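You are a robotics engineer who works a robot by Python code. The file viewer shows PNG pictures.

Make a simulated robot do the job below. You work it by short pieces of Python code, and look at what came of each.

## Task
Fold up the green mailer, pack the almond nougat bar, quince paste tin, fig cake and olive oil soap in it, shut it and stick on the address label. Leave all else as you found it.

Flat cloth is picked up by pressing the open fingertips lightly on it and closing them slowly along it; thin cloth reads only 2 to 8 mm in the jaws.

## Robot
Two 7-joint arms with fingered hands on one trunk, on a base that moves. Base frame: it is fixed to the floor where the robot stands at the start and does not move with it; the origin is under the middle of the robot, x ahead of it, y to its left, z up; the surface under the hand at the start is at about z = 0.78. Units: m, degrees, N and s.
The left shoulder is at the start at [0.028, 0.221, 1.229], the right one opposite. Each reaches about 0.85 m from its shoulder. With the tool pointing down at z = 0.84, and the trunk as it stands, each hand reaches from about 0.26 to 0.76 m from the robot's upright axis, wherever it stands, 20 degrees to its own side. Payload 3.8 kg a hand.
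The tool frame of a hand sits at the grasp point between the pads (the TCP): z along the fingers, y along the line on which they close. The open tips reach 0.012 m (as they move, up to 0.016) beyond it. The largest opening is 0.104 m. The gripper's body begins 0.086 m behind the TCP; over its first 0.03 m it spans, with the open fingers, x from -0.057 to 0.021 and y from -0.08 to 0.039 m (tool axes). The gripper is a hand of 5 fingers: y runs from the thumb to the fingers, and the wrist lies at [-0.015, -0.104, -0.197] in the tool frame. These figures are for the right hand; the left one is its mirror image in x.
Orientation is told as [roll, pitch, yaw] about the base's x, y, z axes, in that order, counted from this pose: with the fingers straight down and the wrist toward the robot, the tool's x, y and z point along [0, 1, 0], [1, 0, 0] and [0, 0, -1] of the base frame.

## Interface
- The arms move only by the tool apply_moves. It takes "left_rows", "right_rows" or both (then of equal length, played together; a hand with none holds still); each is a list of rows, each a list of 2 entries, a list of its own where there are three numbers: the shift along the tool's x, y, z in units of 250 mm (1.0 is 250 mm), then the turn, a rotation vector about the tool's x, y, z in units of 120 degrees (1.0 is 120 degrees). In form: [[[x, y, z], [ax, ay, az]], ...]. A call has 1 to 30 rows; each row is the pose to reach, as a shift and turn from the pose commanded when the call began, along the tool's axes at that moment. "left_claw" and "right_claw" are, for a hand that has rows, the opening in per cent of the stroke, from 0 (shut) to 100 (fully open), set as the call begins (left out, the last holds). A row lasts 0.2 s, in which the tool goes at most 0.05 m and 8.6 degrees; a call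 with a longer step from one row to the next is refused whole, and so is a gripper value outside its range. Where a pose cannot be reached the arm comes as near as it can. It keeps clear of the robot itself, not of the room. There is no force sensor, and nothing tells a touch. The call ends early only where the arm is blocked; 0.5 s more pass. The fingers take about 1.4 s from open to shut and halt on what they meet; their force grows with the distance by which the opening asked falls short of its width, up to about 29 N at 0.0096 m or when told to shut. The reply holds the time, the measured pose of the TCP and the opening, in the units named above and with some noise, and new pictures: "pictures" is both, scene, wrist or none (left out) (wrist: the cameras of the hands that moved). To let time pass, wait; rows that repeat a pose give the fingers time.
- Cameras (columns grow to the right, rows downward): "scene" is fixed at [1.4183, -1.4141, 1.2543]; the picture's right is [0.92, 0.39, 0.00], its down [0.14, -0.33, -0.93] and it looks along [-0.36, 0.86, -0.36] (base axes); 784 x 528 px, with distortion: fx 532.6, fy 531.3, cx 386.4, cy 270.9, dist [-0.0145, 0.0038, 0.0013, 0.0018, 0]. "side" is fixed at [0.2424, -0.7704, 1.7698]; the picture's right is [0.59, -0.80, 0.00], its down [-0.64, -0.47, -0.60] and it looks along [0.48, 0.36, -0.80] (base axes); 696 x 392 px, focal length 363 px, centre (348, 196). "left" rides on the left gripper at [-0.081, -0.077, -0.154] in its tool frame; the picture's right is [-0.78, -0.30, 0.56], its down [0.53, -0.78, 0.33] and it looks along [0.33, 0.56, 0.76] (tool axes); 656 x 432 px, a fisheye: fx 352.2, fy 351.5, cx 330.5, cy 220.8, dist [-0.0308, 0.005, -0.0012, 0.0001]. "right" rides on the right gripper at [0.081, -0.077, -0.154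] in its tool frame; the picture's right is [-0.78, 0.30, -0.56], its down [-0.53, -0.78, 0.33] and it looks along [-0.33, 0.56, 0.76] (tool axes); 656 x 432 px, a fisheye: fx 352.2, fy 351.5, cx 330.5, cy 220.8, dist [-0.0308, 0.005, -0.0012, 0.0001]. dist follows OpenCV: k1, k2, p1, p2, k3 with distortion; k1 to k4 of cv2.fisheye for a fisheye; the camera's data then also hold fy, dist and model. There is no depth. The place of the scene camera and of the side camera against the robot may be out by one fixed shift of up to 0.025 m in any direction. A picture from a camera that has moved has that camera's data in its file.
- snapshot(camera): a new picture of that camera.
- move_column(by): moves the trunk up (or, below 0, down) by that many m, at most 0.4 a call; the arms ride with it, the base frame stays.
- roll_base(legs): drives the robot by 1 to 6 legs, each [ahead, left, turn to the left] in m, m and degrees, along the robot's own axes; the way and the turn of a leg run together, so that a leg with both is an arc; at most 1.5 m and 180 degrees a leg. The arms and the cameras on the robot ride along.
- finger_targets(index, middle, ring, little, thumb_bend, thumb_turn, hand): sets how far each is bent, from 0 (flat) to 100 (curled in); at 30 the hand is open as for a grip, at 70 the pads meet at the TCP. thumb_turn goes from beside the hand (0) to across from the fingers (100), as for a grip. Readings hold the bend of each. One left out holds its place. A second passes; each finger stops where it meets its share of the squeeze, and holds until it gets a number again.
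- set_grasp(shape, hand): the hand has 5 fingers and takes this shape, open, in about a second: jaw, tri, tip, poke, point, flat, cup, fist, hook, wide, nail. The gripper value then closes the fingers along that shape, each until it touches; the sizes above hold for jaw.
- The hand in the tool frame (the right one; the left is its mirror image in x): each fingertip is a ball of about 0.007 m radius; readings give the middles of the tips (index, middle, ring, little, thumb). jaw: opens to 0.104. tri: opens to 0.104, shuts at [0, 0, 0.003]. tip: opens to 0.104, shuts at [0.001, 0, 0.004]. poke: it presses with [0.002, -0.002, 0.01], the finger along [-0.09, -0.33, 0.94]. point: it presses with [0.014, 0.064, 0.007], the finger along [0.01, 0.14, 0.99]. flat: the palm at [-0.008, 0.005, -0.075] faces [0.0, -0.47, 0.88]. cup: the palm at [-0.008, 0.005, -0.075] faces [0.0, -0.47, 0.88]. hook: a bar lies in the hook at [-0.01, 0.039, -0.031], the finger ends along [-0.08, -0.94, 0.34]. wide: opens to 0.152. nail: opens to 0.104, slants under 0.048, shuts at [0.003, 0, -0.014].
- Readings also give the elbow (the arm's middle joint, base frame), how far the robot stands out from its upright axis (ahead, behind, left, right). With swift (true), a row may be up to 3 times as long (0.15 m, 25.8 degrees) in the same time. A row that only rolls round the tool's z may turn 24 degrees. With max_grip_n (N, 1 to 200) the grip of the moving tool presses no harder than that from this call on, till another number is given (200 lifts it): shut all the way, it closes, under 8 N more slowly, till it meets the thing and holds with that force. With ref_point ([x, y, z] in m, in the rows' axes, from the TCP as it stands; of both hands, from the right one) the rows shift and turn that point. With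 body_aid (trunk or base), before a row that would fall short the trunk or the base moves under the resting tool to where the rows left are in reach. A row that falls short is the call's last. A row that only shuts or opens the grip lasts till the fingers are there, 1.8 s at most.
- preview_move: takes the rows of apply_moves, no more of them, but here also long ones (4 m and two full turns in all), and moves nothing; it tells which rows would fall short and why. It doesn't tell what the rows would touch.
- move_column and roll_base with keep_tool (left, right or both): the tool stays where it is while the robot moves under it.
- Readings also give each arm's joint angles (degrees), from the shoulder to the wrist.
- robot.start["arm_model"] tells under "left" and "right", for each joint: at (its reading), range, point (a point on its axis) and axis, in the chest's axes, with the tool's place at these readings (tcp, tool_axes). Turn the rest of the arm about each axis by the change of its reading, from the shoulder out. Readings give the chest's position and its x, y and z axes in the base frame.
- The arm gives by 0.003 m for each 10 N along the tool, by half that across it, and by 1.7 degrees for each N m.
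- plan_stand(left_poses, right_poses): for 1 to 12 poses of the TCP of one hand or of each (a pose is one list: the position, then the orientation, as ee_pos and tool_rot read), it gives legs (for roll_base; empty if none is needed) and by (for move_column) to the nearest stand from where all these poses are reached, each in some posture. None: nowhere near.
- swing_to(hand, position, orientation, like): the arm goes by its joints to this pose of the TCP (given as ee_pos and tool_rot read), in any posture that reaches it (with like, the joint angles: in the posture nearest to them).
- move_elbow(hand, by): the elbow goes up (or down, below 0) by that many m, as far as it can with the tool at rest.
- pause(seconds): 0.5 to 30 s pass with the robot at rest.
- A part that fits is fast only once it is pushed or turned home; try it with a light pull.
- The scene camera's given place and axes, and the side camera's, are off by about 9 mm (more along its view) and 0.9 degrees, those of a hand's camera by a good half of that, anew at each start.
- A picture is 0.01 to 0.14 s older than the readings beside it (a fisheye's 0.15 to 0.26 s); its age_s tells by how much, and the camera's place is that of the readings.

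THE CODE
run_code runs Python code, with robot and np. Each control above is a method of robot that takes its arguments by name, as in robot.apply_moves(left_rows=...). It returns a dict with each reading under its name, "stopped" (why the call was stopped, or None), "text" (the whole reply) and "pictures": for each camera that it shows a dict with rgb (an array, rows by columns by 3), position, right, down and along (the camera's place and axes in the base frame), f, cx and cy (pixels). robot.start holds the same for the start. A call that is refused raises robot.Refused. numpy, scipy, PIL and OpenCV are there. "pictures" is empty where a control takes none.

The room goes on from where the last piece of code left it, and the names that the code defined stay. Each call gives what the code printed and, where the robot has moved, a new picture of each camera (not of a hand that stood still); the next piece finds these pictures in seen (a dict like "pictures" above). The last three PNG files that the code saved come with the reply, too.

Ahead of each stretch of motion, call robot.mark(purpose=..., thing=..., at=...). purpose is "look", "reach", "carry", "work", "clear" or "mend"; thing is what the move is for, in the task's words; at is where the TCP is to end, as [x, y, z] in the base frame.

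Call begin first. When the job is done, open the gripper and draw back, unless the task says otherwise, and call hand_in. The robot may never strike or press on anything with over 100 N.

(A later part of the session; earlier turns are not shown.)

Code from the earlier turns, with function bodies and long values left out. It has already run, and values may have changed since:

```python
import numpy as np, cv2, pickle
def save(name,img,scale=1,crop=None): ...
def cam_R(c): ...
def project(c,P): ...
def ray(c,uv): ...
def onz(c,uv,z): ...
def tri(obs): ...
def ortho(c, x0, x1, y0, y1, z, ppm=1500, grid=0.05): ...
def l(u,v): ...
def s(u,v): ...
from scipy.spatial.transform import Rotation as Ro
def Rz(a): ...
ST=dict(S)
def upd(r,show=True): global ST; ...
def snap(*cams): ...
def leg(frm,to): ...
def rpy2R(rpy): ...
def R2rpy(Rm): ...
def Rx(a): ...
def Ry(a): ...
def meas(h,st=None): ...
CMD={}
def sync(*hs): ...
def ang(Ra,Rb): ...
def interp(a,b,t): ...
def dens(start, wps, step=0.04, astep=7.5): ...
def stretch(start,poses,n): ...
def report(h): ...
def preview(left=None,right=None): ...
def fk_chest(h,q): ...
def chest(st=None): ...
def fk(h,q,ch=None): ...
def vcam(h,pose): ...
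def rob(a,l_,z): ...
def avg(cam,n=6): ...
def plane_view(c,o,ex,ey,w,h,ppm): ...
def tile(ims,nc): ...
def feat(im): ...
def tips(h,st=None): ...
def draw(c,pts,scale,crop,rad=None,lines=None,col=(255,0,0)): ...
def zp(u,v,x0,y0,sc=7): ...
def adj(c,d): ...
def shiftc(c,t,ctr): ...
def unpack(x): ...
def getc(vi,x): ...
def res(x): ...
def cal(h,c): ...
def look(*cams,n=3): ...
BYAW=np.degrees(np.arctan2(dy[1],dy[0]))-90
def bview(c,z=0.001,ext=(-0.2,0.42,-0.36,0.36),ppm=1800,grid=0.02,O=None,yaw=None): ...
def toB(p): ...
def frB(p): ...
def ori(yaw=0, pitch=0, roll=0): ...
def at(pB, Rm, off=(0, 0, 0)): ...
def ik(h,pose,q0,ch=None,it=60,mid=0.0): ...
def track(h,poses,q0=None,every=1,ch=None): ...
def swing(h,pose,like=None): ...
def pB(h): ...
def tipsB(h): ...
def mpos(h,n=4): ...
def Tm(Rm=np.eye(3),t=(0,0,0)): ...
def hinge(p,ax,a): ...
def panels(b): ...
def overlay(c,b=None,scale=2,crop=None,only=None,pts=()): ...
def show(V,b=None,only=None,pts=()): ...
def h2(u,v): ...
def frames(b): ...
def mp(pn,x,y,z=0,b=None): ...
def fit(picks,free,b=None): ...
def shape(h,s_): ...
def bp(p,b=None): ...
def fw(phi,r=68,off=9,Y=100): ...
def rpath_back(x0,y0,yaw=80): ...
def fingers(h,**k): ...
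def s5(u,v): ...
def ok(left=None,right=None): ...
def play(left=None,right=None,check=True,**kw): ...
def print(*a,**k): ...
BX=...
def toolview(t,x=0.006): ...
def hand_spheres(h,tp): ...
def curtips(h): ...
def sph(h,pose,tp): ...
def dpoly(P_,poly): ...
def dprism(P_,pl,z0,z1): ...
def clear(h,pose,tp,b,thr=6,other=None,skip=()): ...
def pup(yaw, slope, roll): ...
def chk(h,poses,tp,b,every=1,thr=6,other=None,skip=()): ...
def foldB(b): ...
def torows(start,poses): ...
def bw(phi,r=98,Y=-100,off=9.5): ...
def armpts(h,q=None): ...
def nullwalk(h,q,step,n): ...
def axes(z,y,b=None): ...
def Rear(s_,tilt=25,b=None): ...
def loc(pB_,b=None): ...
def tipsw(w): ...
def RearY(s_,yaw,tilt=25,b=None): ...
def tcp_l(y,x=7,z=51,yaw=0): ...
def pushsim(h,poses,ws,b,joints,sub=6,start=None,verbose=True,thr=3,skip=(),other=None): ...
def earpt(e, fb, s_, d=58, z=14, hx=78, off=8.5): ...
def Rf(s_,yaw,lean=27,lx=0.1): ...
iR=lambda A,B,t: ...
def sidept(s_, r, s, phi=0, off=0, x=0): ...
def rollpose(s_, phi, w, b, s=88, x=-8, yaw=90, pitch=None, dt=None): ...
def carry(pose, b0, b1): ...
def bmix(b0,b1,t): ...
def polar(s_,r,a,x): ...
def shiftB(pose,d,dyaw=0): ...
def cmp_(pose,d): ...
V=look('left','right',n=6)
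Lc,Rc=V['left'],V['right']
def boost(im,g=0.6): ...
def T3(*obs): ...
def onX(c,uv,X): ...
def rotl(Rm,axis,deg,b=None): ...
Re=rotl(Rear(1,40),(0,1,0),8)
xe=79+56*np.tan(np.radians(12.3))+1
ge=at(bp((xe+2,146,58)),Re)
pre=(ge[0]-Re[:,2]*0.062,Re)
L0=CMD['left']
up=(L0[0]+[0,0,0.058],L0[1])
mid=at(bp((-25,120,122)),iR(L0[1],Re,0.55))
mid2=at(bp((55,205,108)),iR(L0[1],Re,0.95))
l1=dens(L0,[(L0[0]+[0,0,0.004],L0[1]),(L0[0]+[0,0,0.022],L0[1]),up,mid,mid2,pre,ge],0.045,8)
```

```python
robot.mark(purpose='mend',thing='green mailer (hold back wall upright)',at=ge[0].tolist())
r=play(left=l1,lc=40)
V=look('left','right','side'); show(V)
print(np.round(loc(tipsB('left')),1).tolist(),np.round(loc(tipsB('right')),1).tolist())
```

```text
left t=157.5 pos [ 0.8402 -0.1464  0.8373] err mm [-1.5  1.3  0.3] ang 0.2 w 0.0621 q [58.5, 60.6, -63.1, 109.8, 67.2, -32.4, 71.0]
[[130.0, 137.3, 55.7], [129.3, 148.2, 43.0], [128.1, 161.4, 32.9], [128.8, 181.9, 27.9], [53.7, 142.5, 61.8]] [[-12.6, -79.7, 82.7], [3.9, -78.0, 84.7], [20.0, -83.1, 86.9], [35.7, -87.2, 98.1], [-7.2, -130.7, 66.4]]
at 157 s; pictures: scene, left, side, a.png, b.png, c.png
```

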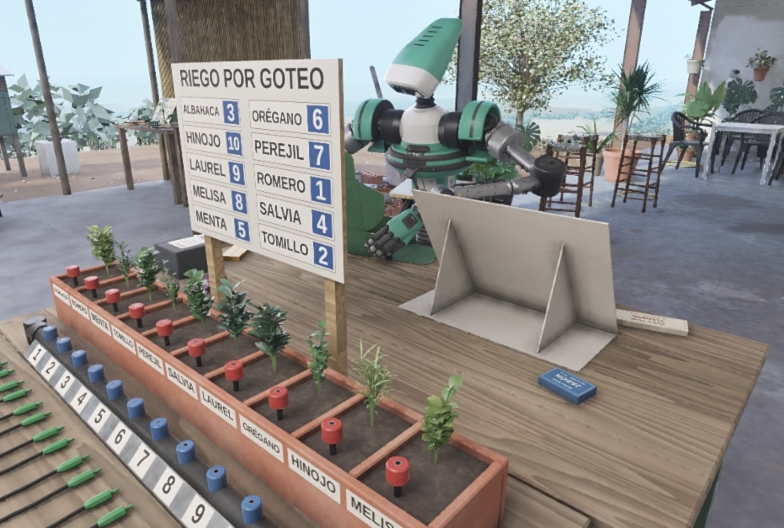

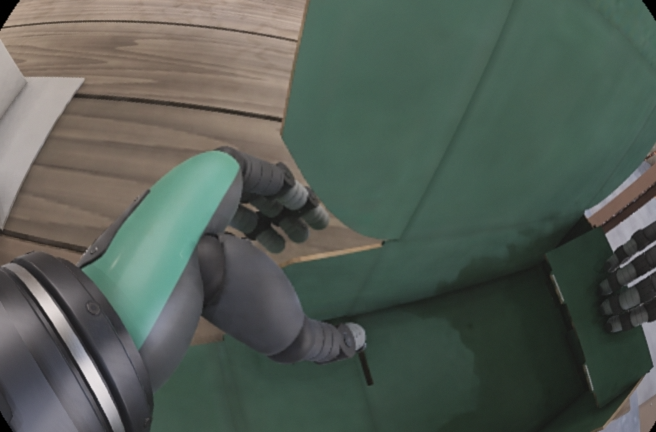

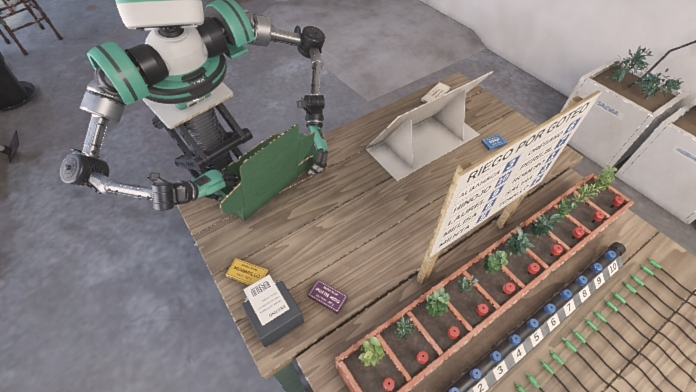

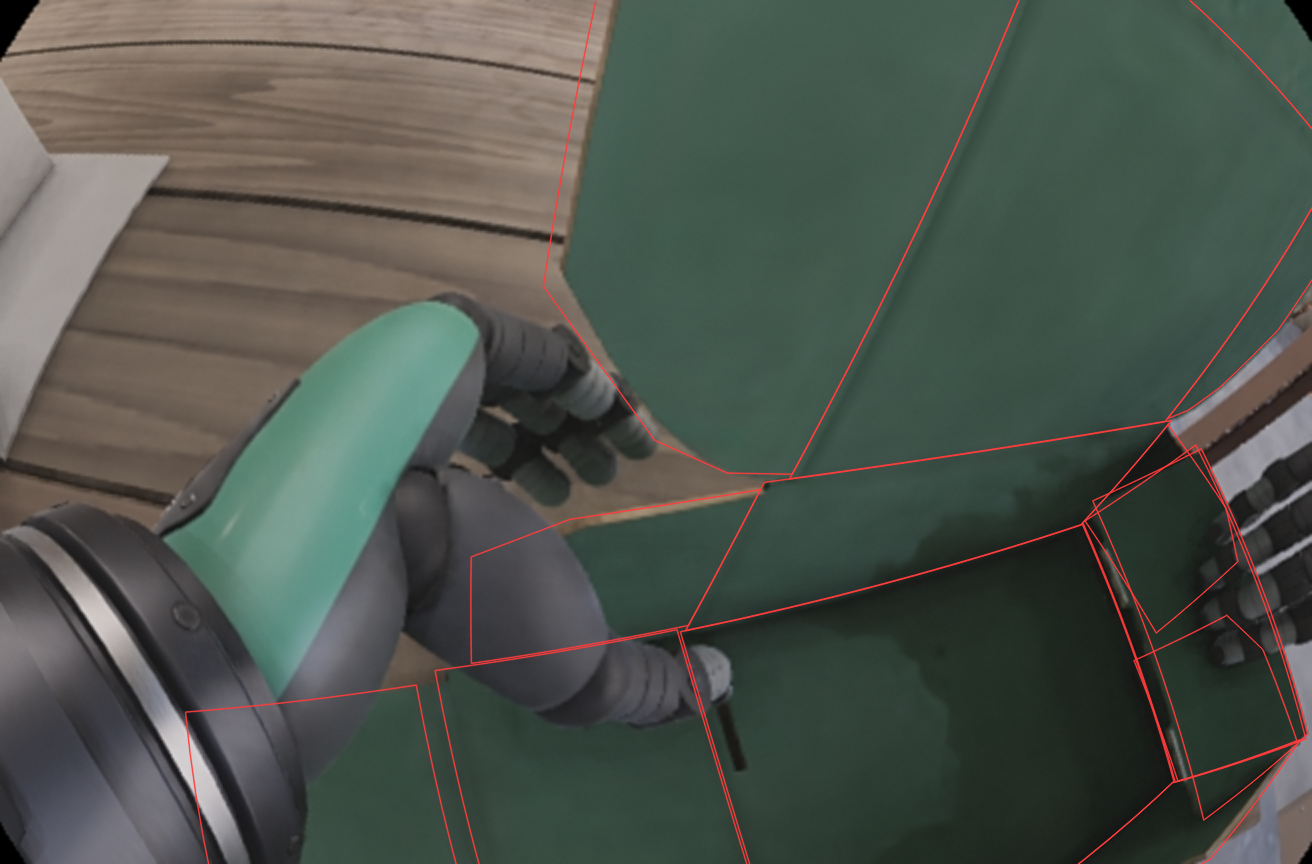

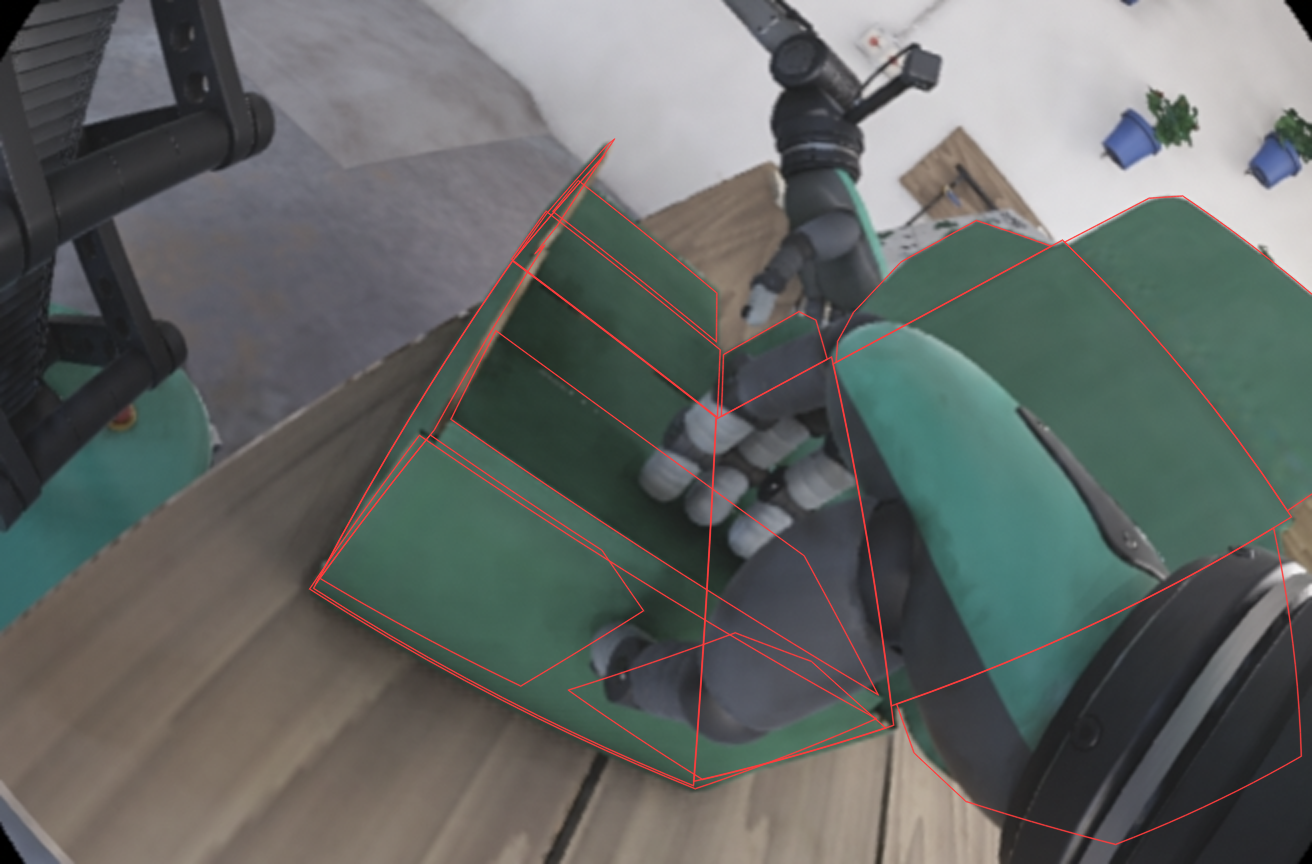

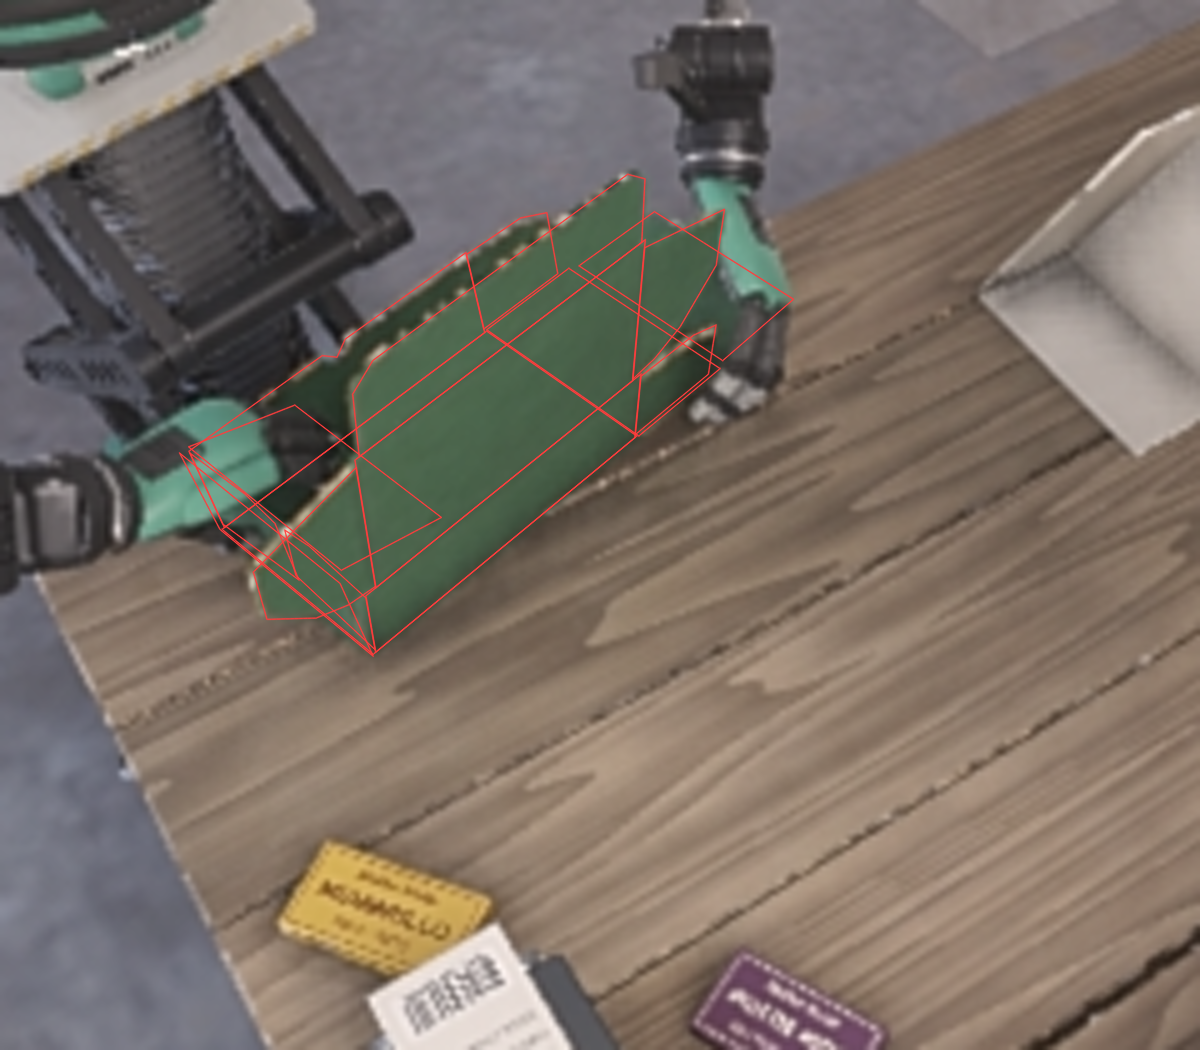

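```python
def about(pose,p_l,axis,deg,b=None):
    b=b or BX; a=Rz(BYAW)@Rz(b['yaw'])@np.array(axis,float); Rr=Ro.from_rotvec(a*np.radians(deg)).as_matrix(); o=frB(bp(p_l,b)/1000)
    return o+Rr@(pose[0]-o),Rr@pose[1]
lq=[ge]+[cmp_(about(ge,(79,0,2),(0,-1,0),a_),(-d_,0,0)) for a_,d_ in((3,0),(8,1),(11.5,2))]
R1=CMD['right']
rq=[R1,cmp_(R1,(0,-1,3)),cmp_(R1,(0,-2,4)),cmp_(R1,(0,-2,4))]
r=play(left=[ge],lc=0)
r=play(left=lq[1:],right=rq[1:])
BX.update(Bk=88)
V=look('left','right','side'); show(V)
print(ST['left_bend'],np.round(loc(tipsB('left')),1).tolist(),np.round(loc(tipsB('right')),1).tolist())
```

```text
left t=160.0 pos [ 0.8403 -0.1461  0.8369] err mm [-1.4  1.6 -0.1] ang 0.1 w 0.0002 q [58.4, 60.6, -63.1, 109.9, 67.0, -32.5, 71.1]
left t=161.1 pos [ 0.8438 -0.1335  0.8384] err mm [ 1.4  0.7 -0.5] ang 0.2 w 0.0002 q [49.6, 63.9, -59.0, 116.5, 45.2, -24.3, 81.9]
right t=161.1 pos [ 0.5913 -0.0324  0.8583] err mm [-1.5  0.1 -2.1] ang 0.8 w 0.0389 q [42.6, 51.8, -28.5, 98.5, 112.1, -79.9, -69.8]
[69.0, 71.0, 72.0, 72.0, 68.0, 100.0] [[84.7, 139.3, 61.9], [83.1, 150.7, 49.1], [80.3, 165.2, 40.1], [83.1, 184.8, 35.0], [71.9, 146.0, 58.2]] [[-12.4, -82.8, 85.1], [3.6, -83.0, 86.0], [19.7, -86.5, 89.1], [35.5, -90.5, 100.3], [-6.3, -134.4, 67.3]]
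at 161 s; pictures: scene, left, side, a.png, b.png, c.png
```

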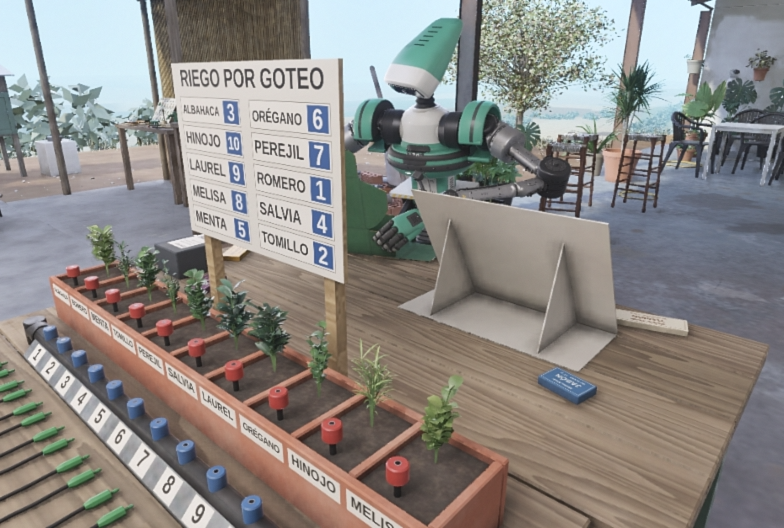

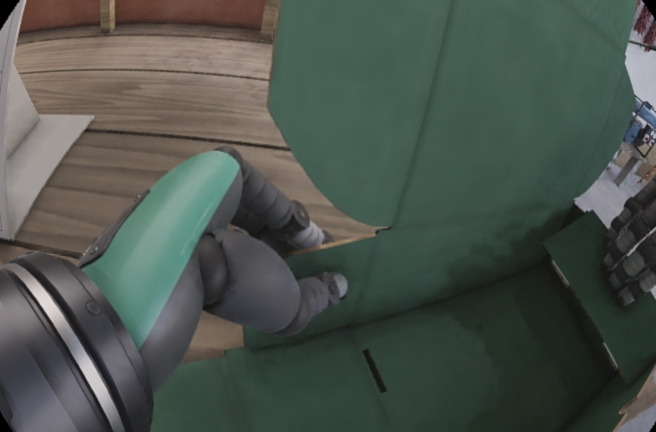

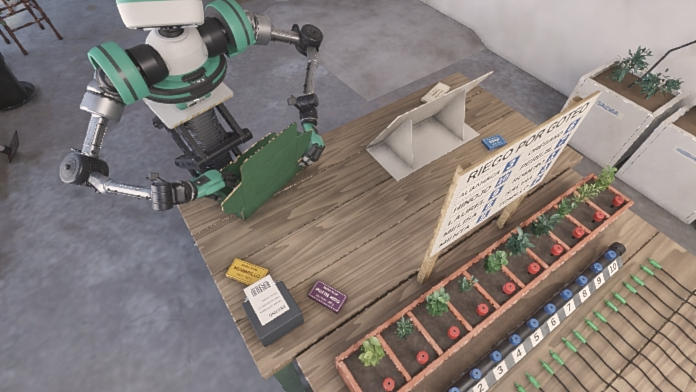

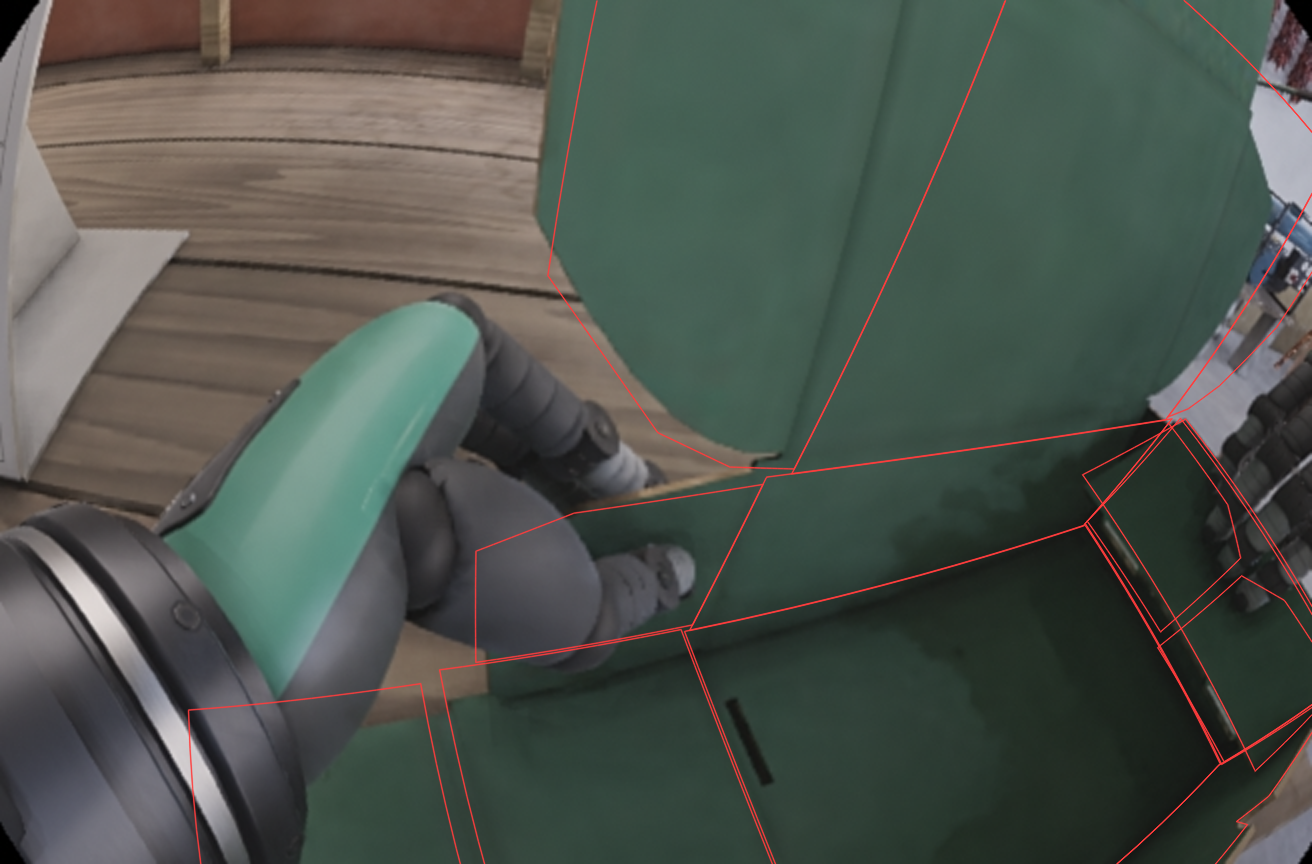

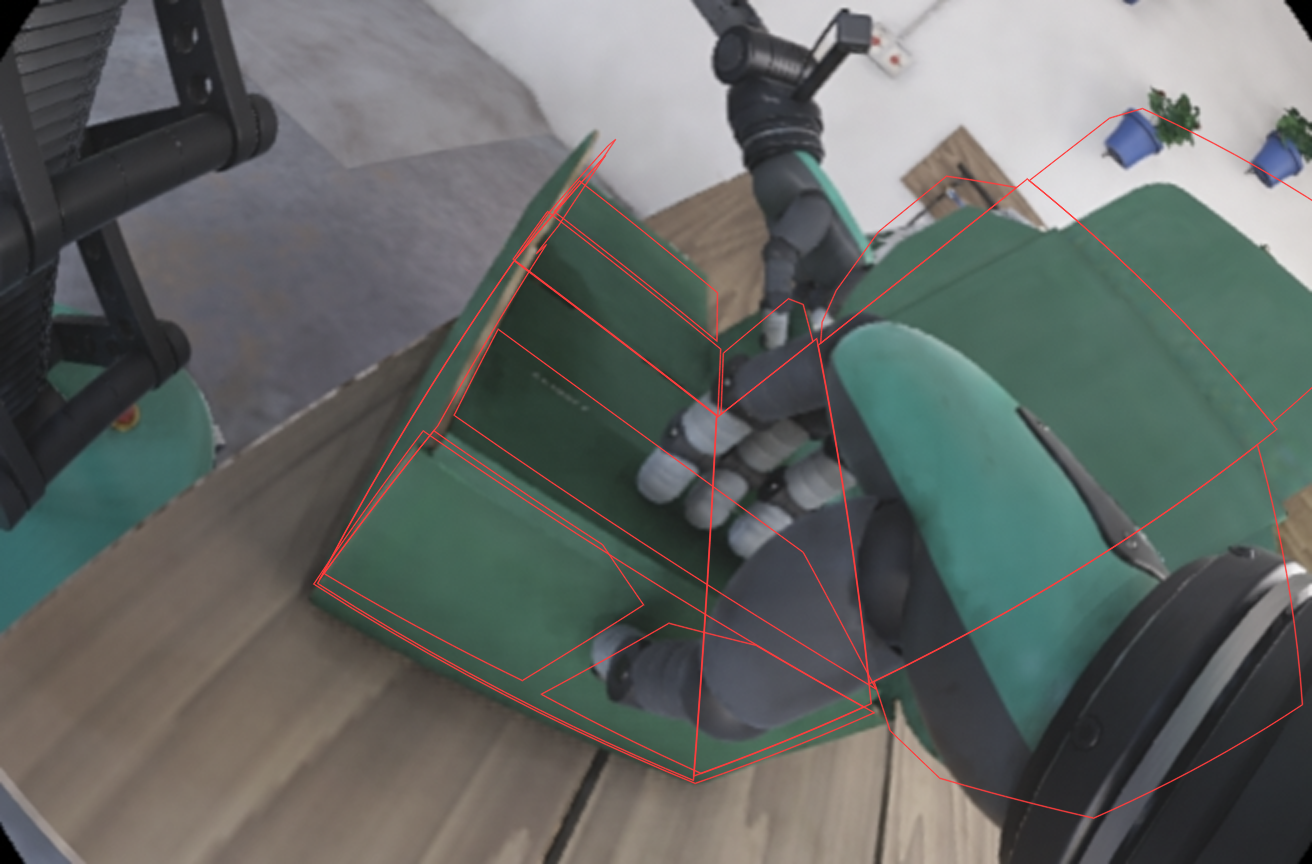

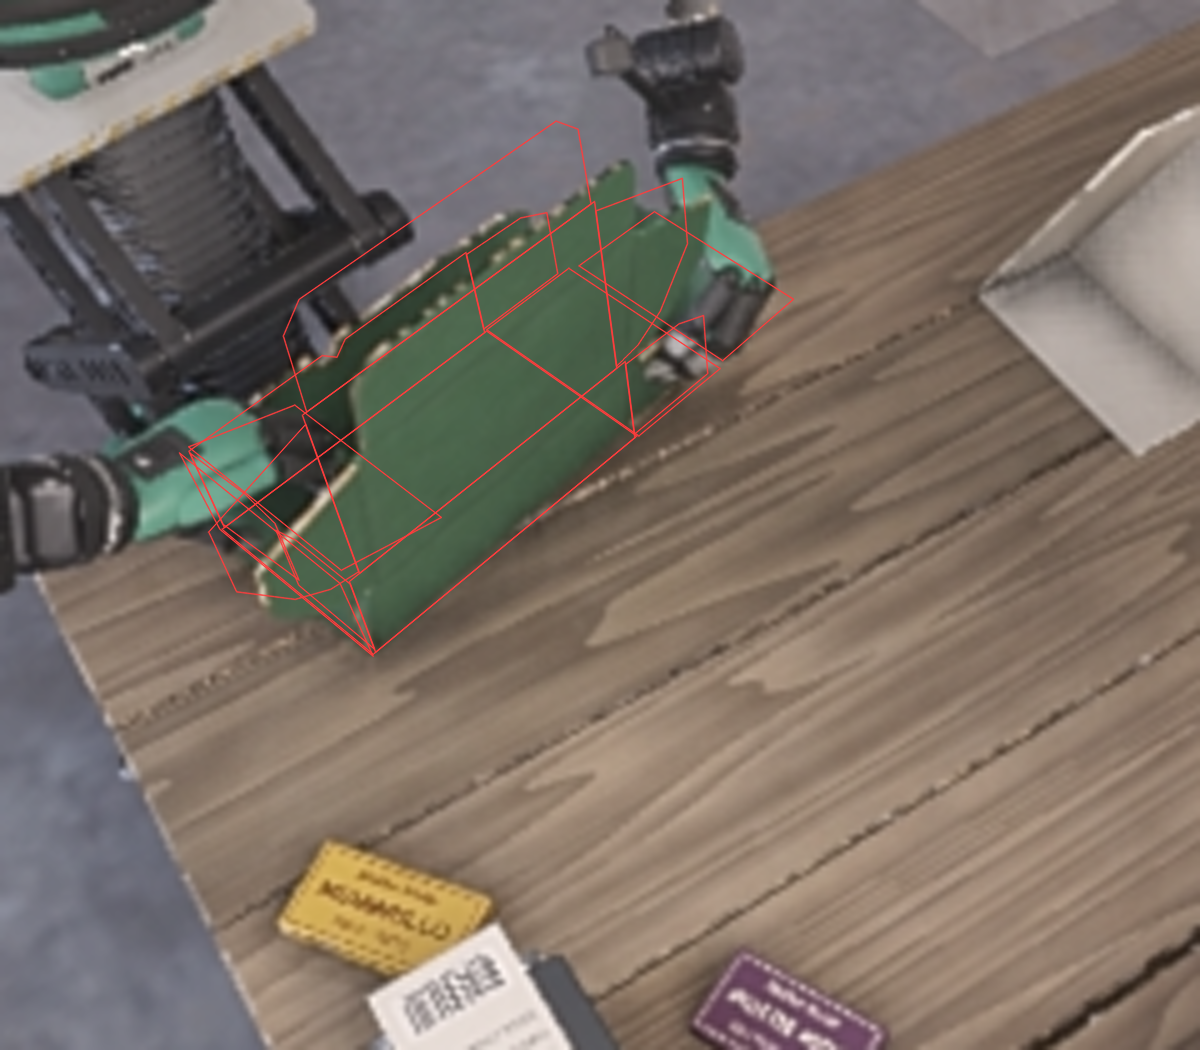

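```python
Lc,Rc,Sc=V['left'],V['right'],V['side']
picks=[(Lc,h2(748,742),'base',(42.5,118)),(Lc,h2(752,458),'Bk',(162,120)),(Lc,h2(1148,402),'Bk',(162,-120)),(Lc,h2(1251,122),'tuck',(317,-109)),(Lc,h2(1220,712),'iR',(-42.5,-297)),(Lc,h2(1120,545),'iR',(42.5,-297)),(Lc,h2(450,703),'sL',(80,208)),
(Rc,h2(692,790),'sR',(80,-123)),(Rc,h2(311,596),'sR',(-80,-123)),(Rc,h2(417,449),'sR',(-80,-208)),(Rc,h2(560,392),'iR',(-42.5,-297)),(Rc,h2(1057,230),'tuck',(317,109)),(Rc,h2(596,131),'eFL',(-147,196)),
(Sc,s5(708,201),'dL',(284,186)),(Sc,s5(258,572),'dR',(284,-186)),(Sc,s5(374,648),'base',(79,-122))]
b1=fit(picks,['x','y','yaw','Bk','sR','iR'],{**BX,'Bk':78,'yaw':7})
BX.update(b1); show({'left':Lc,'right':Rc})
save('c.png',boost(draw(Rc,[],6,(180,140,400,360))))
print(np.round(loc(tipsB('left')),1).tolist(),np.round(loc(tipsB('right')),1).tolist())
```

```text
{'x': -68.1, 'y': -58.0, 'yaw': 6.8, 'Bk': 77.5, 'sR': 89.3, 'iR': 111.4} res [-1.9 -0.7  1.1  2.2  1.5 -1.8  0.3 -7.7  1.  -0.3  0.2 -0.8 -1.2 -0.6  1.8 -2.8 -1.9  1.9  0.1 -1.2 -1.7  0.3 -1.2  0.7 -1.5  2.4  1.1  0.   0.2  0.4 -0.3
  1.3]
[[93.8, 139.5, 61.9], [92.6, 150.9, 49.1], [90.3, 165.5, 40.1], [93.9, 185.0, 35.0], [81.2, 146.6, 58.2]] [[-11.4, -78.9, 85.1], [4.6, -79.7, 86.0], [20.5, -83.8, 89.1], [36.2, -88.4, 100.3], [-7.2, -130.8, 67.3]]
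at 161 s; pictures: a.png, b.png, c.png
```

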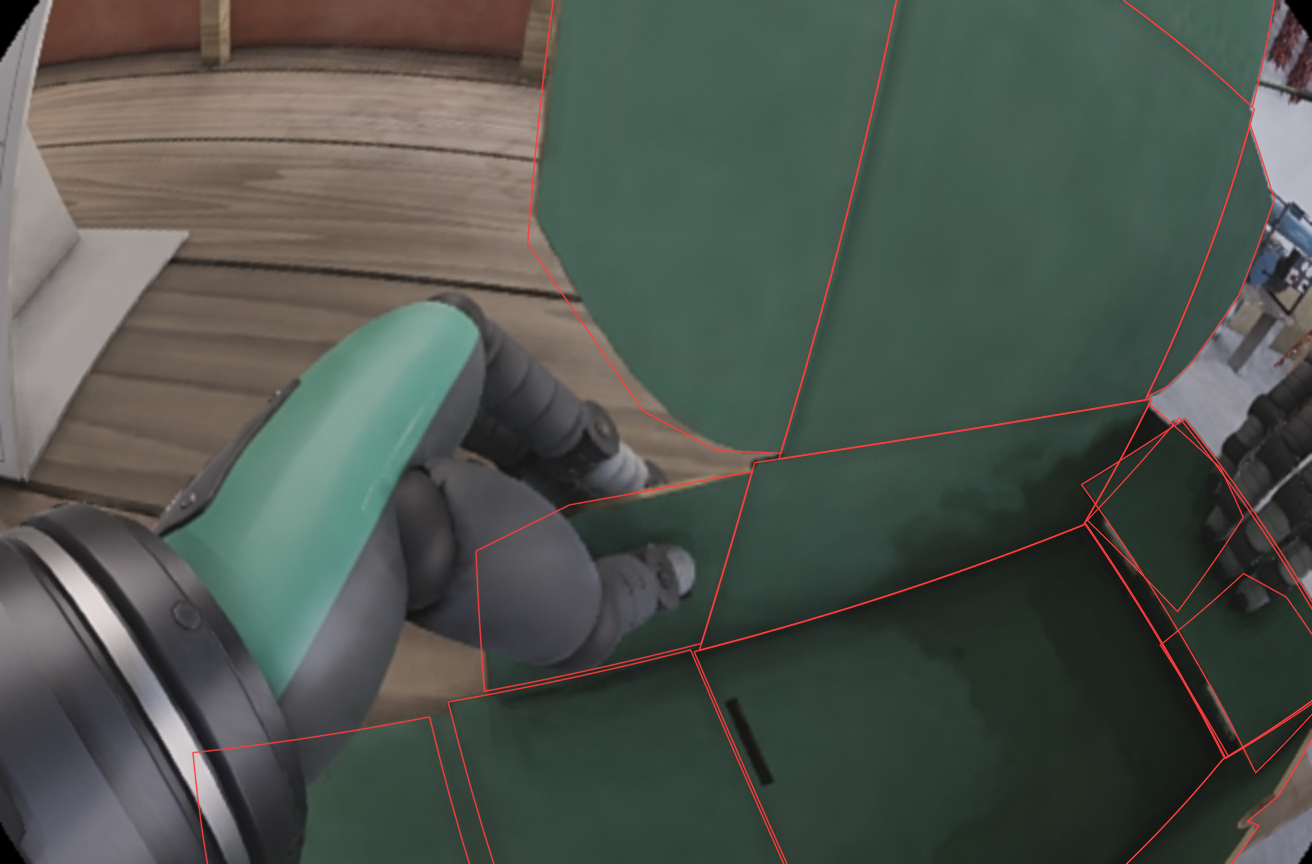

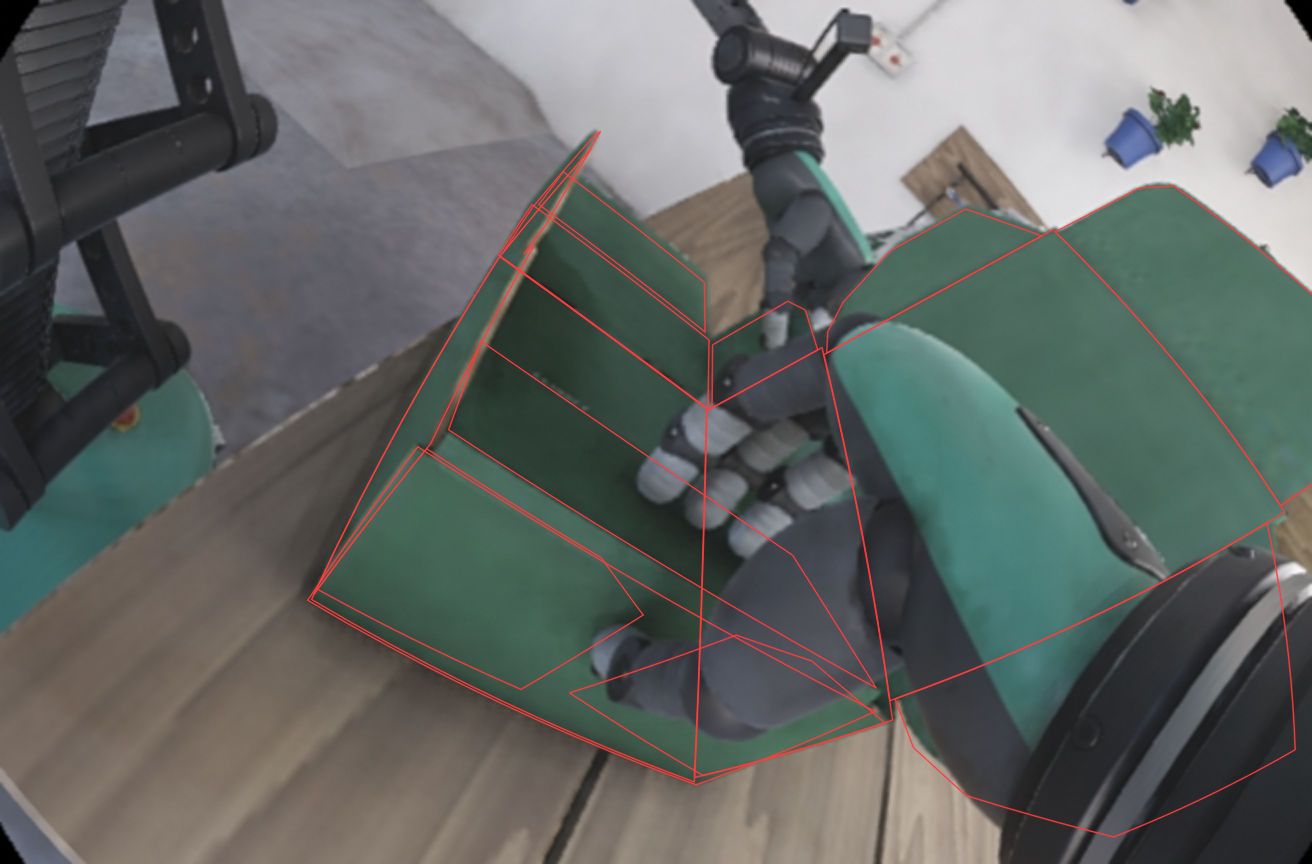

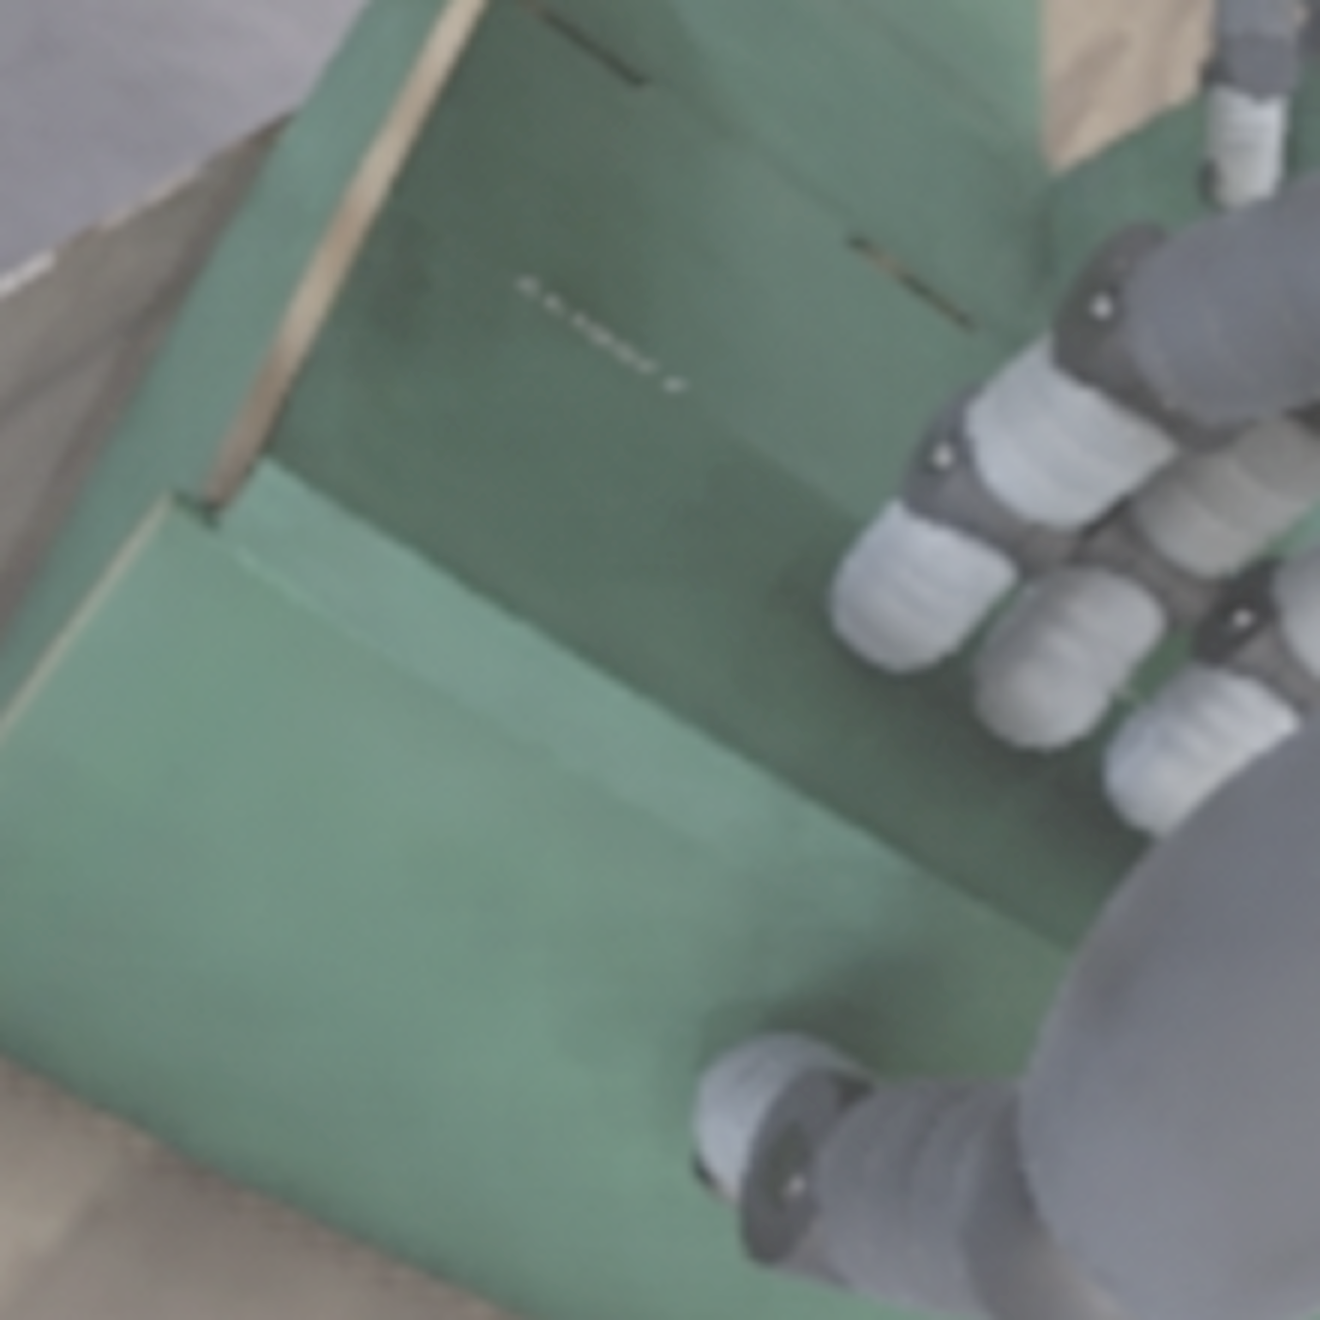

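```python
sync('right')
R1=CMD['right']; tb_=loc(tipsB('right'))[4]
rq=[about(R1,tb_,(1,0,0),a_) for a_ in(7.5,15,22.5,29)]
print([np.round(loc(toB(p[0]+p[1]@(tipsw(40)[1]/1000))*1000)) for p in rq])
L1=CMD['left']
lq=[L1,L1,cmp_(L1,(0,0,-1.5)),cmp_(L1,(0,0,-2.5)),cmp_(L1,(-5,0,-2)),cmp_(L1,(-11,0,-1.5))]
r=play(left=lq,right=rq,pad=True)
BX.update(Bk=88,iR=72)
V=look('left','right','side'); show(V)
print(ST['left_bend'],np.round(loc(tipsB('left')),1).tolist(),np.round(loc(tipsB('right')),1).tolist())
```

```text
[array([  5., -85.,  92.]), array([  5., -88.,  97.]), array([  5., -92., 103.]), array([  5., -97., 107.])]
left t=162.9 pos [ 0.8436 -0.1229  0.8375] err mm [0.9 0.3 0.1] ang 0.2 w 0.0002 q [47.4, 65.0, -57.8, 118.7, 42.6, -24.5, 84.2]
right t=162.9 pos [ 0.5818 -0.0321  0.8672] err mm [-0.7  0.1 -1.2] ang 0.4 w 0.0412 q [33.2, 45.1, -19.4, 84.2, 133.8, -85.2, -86.0]
[69.0, 71.0, 72.0, 72.0, 68.0, 100.0] [[82.1, 138.0, 61.1], [82.1, 150.4, 48.2], [80.6, 164.4, 37.7], [83.2, 184.5, 34.1], [70.6, 146.2, 57.3]] [[-10.8, -95.3, 105.9], [5.3, -96.3, 106.1], [20.4, -98.9, 109.0], [36.3, -108.8, 117.6], [-7.1, -133.4, 64.5]]
at 163 s; pictures: scene, right, left, side, a.png, b.png, c.png
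```

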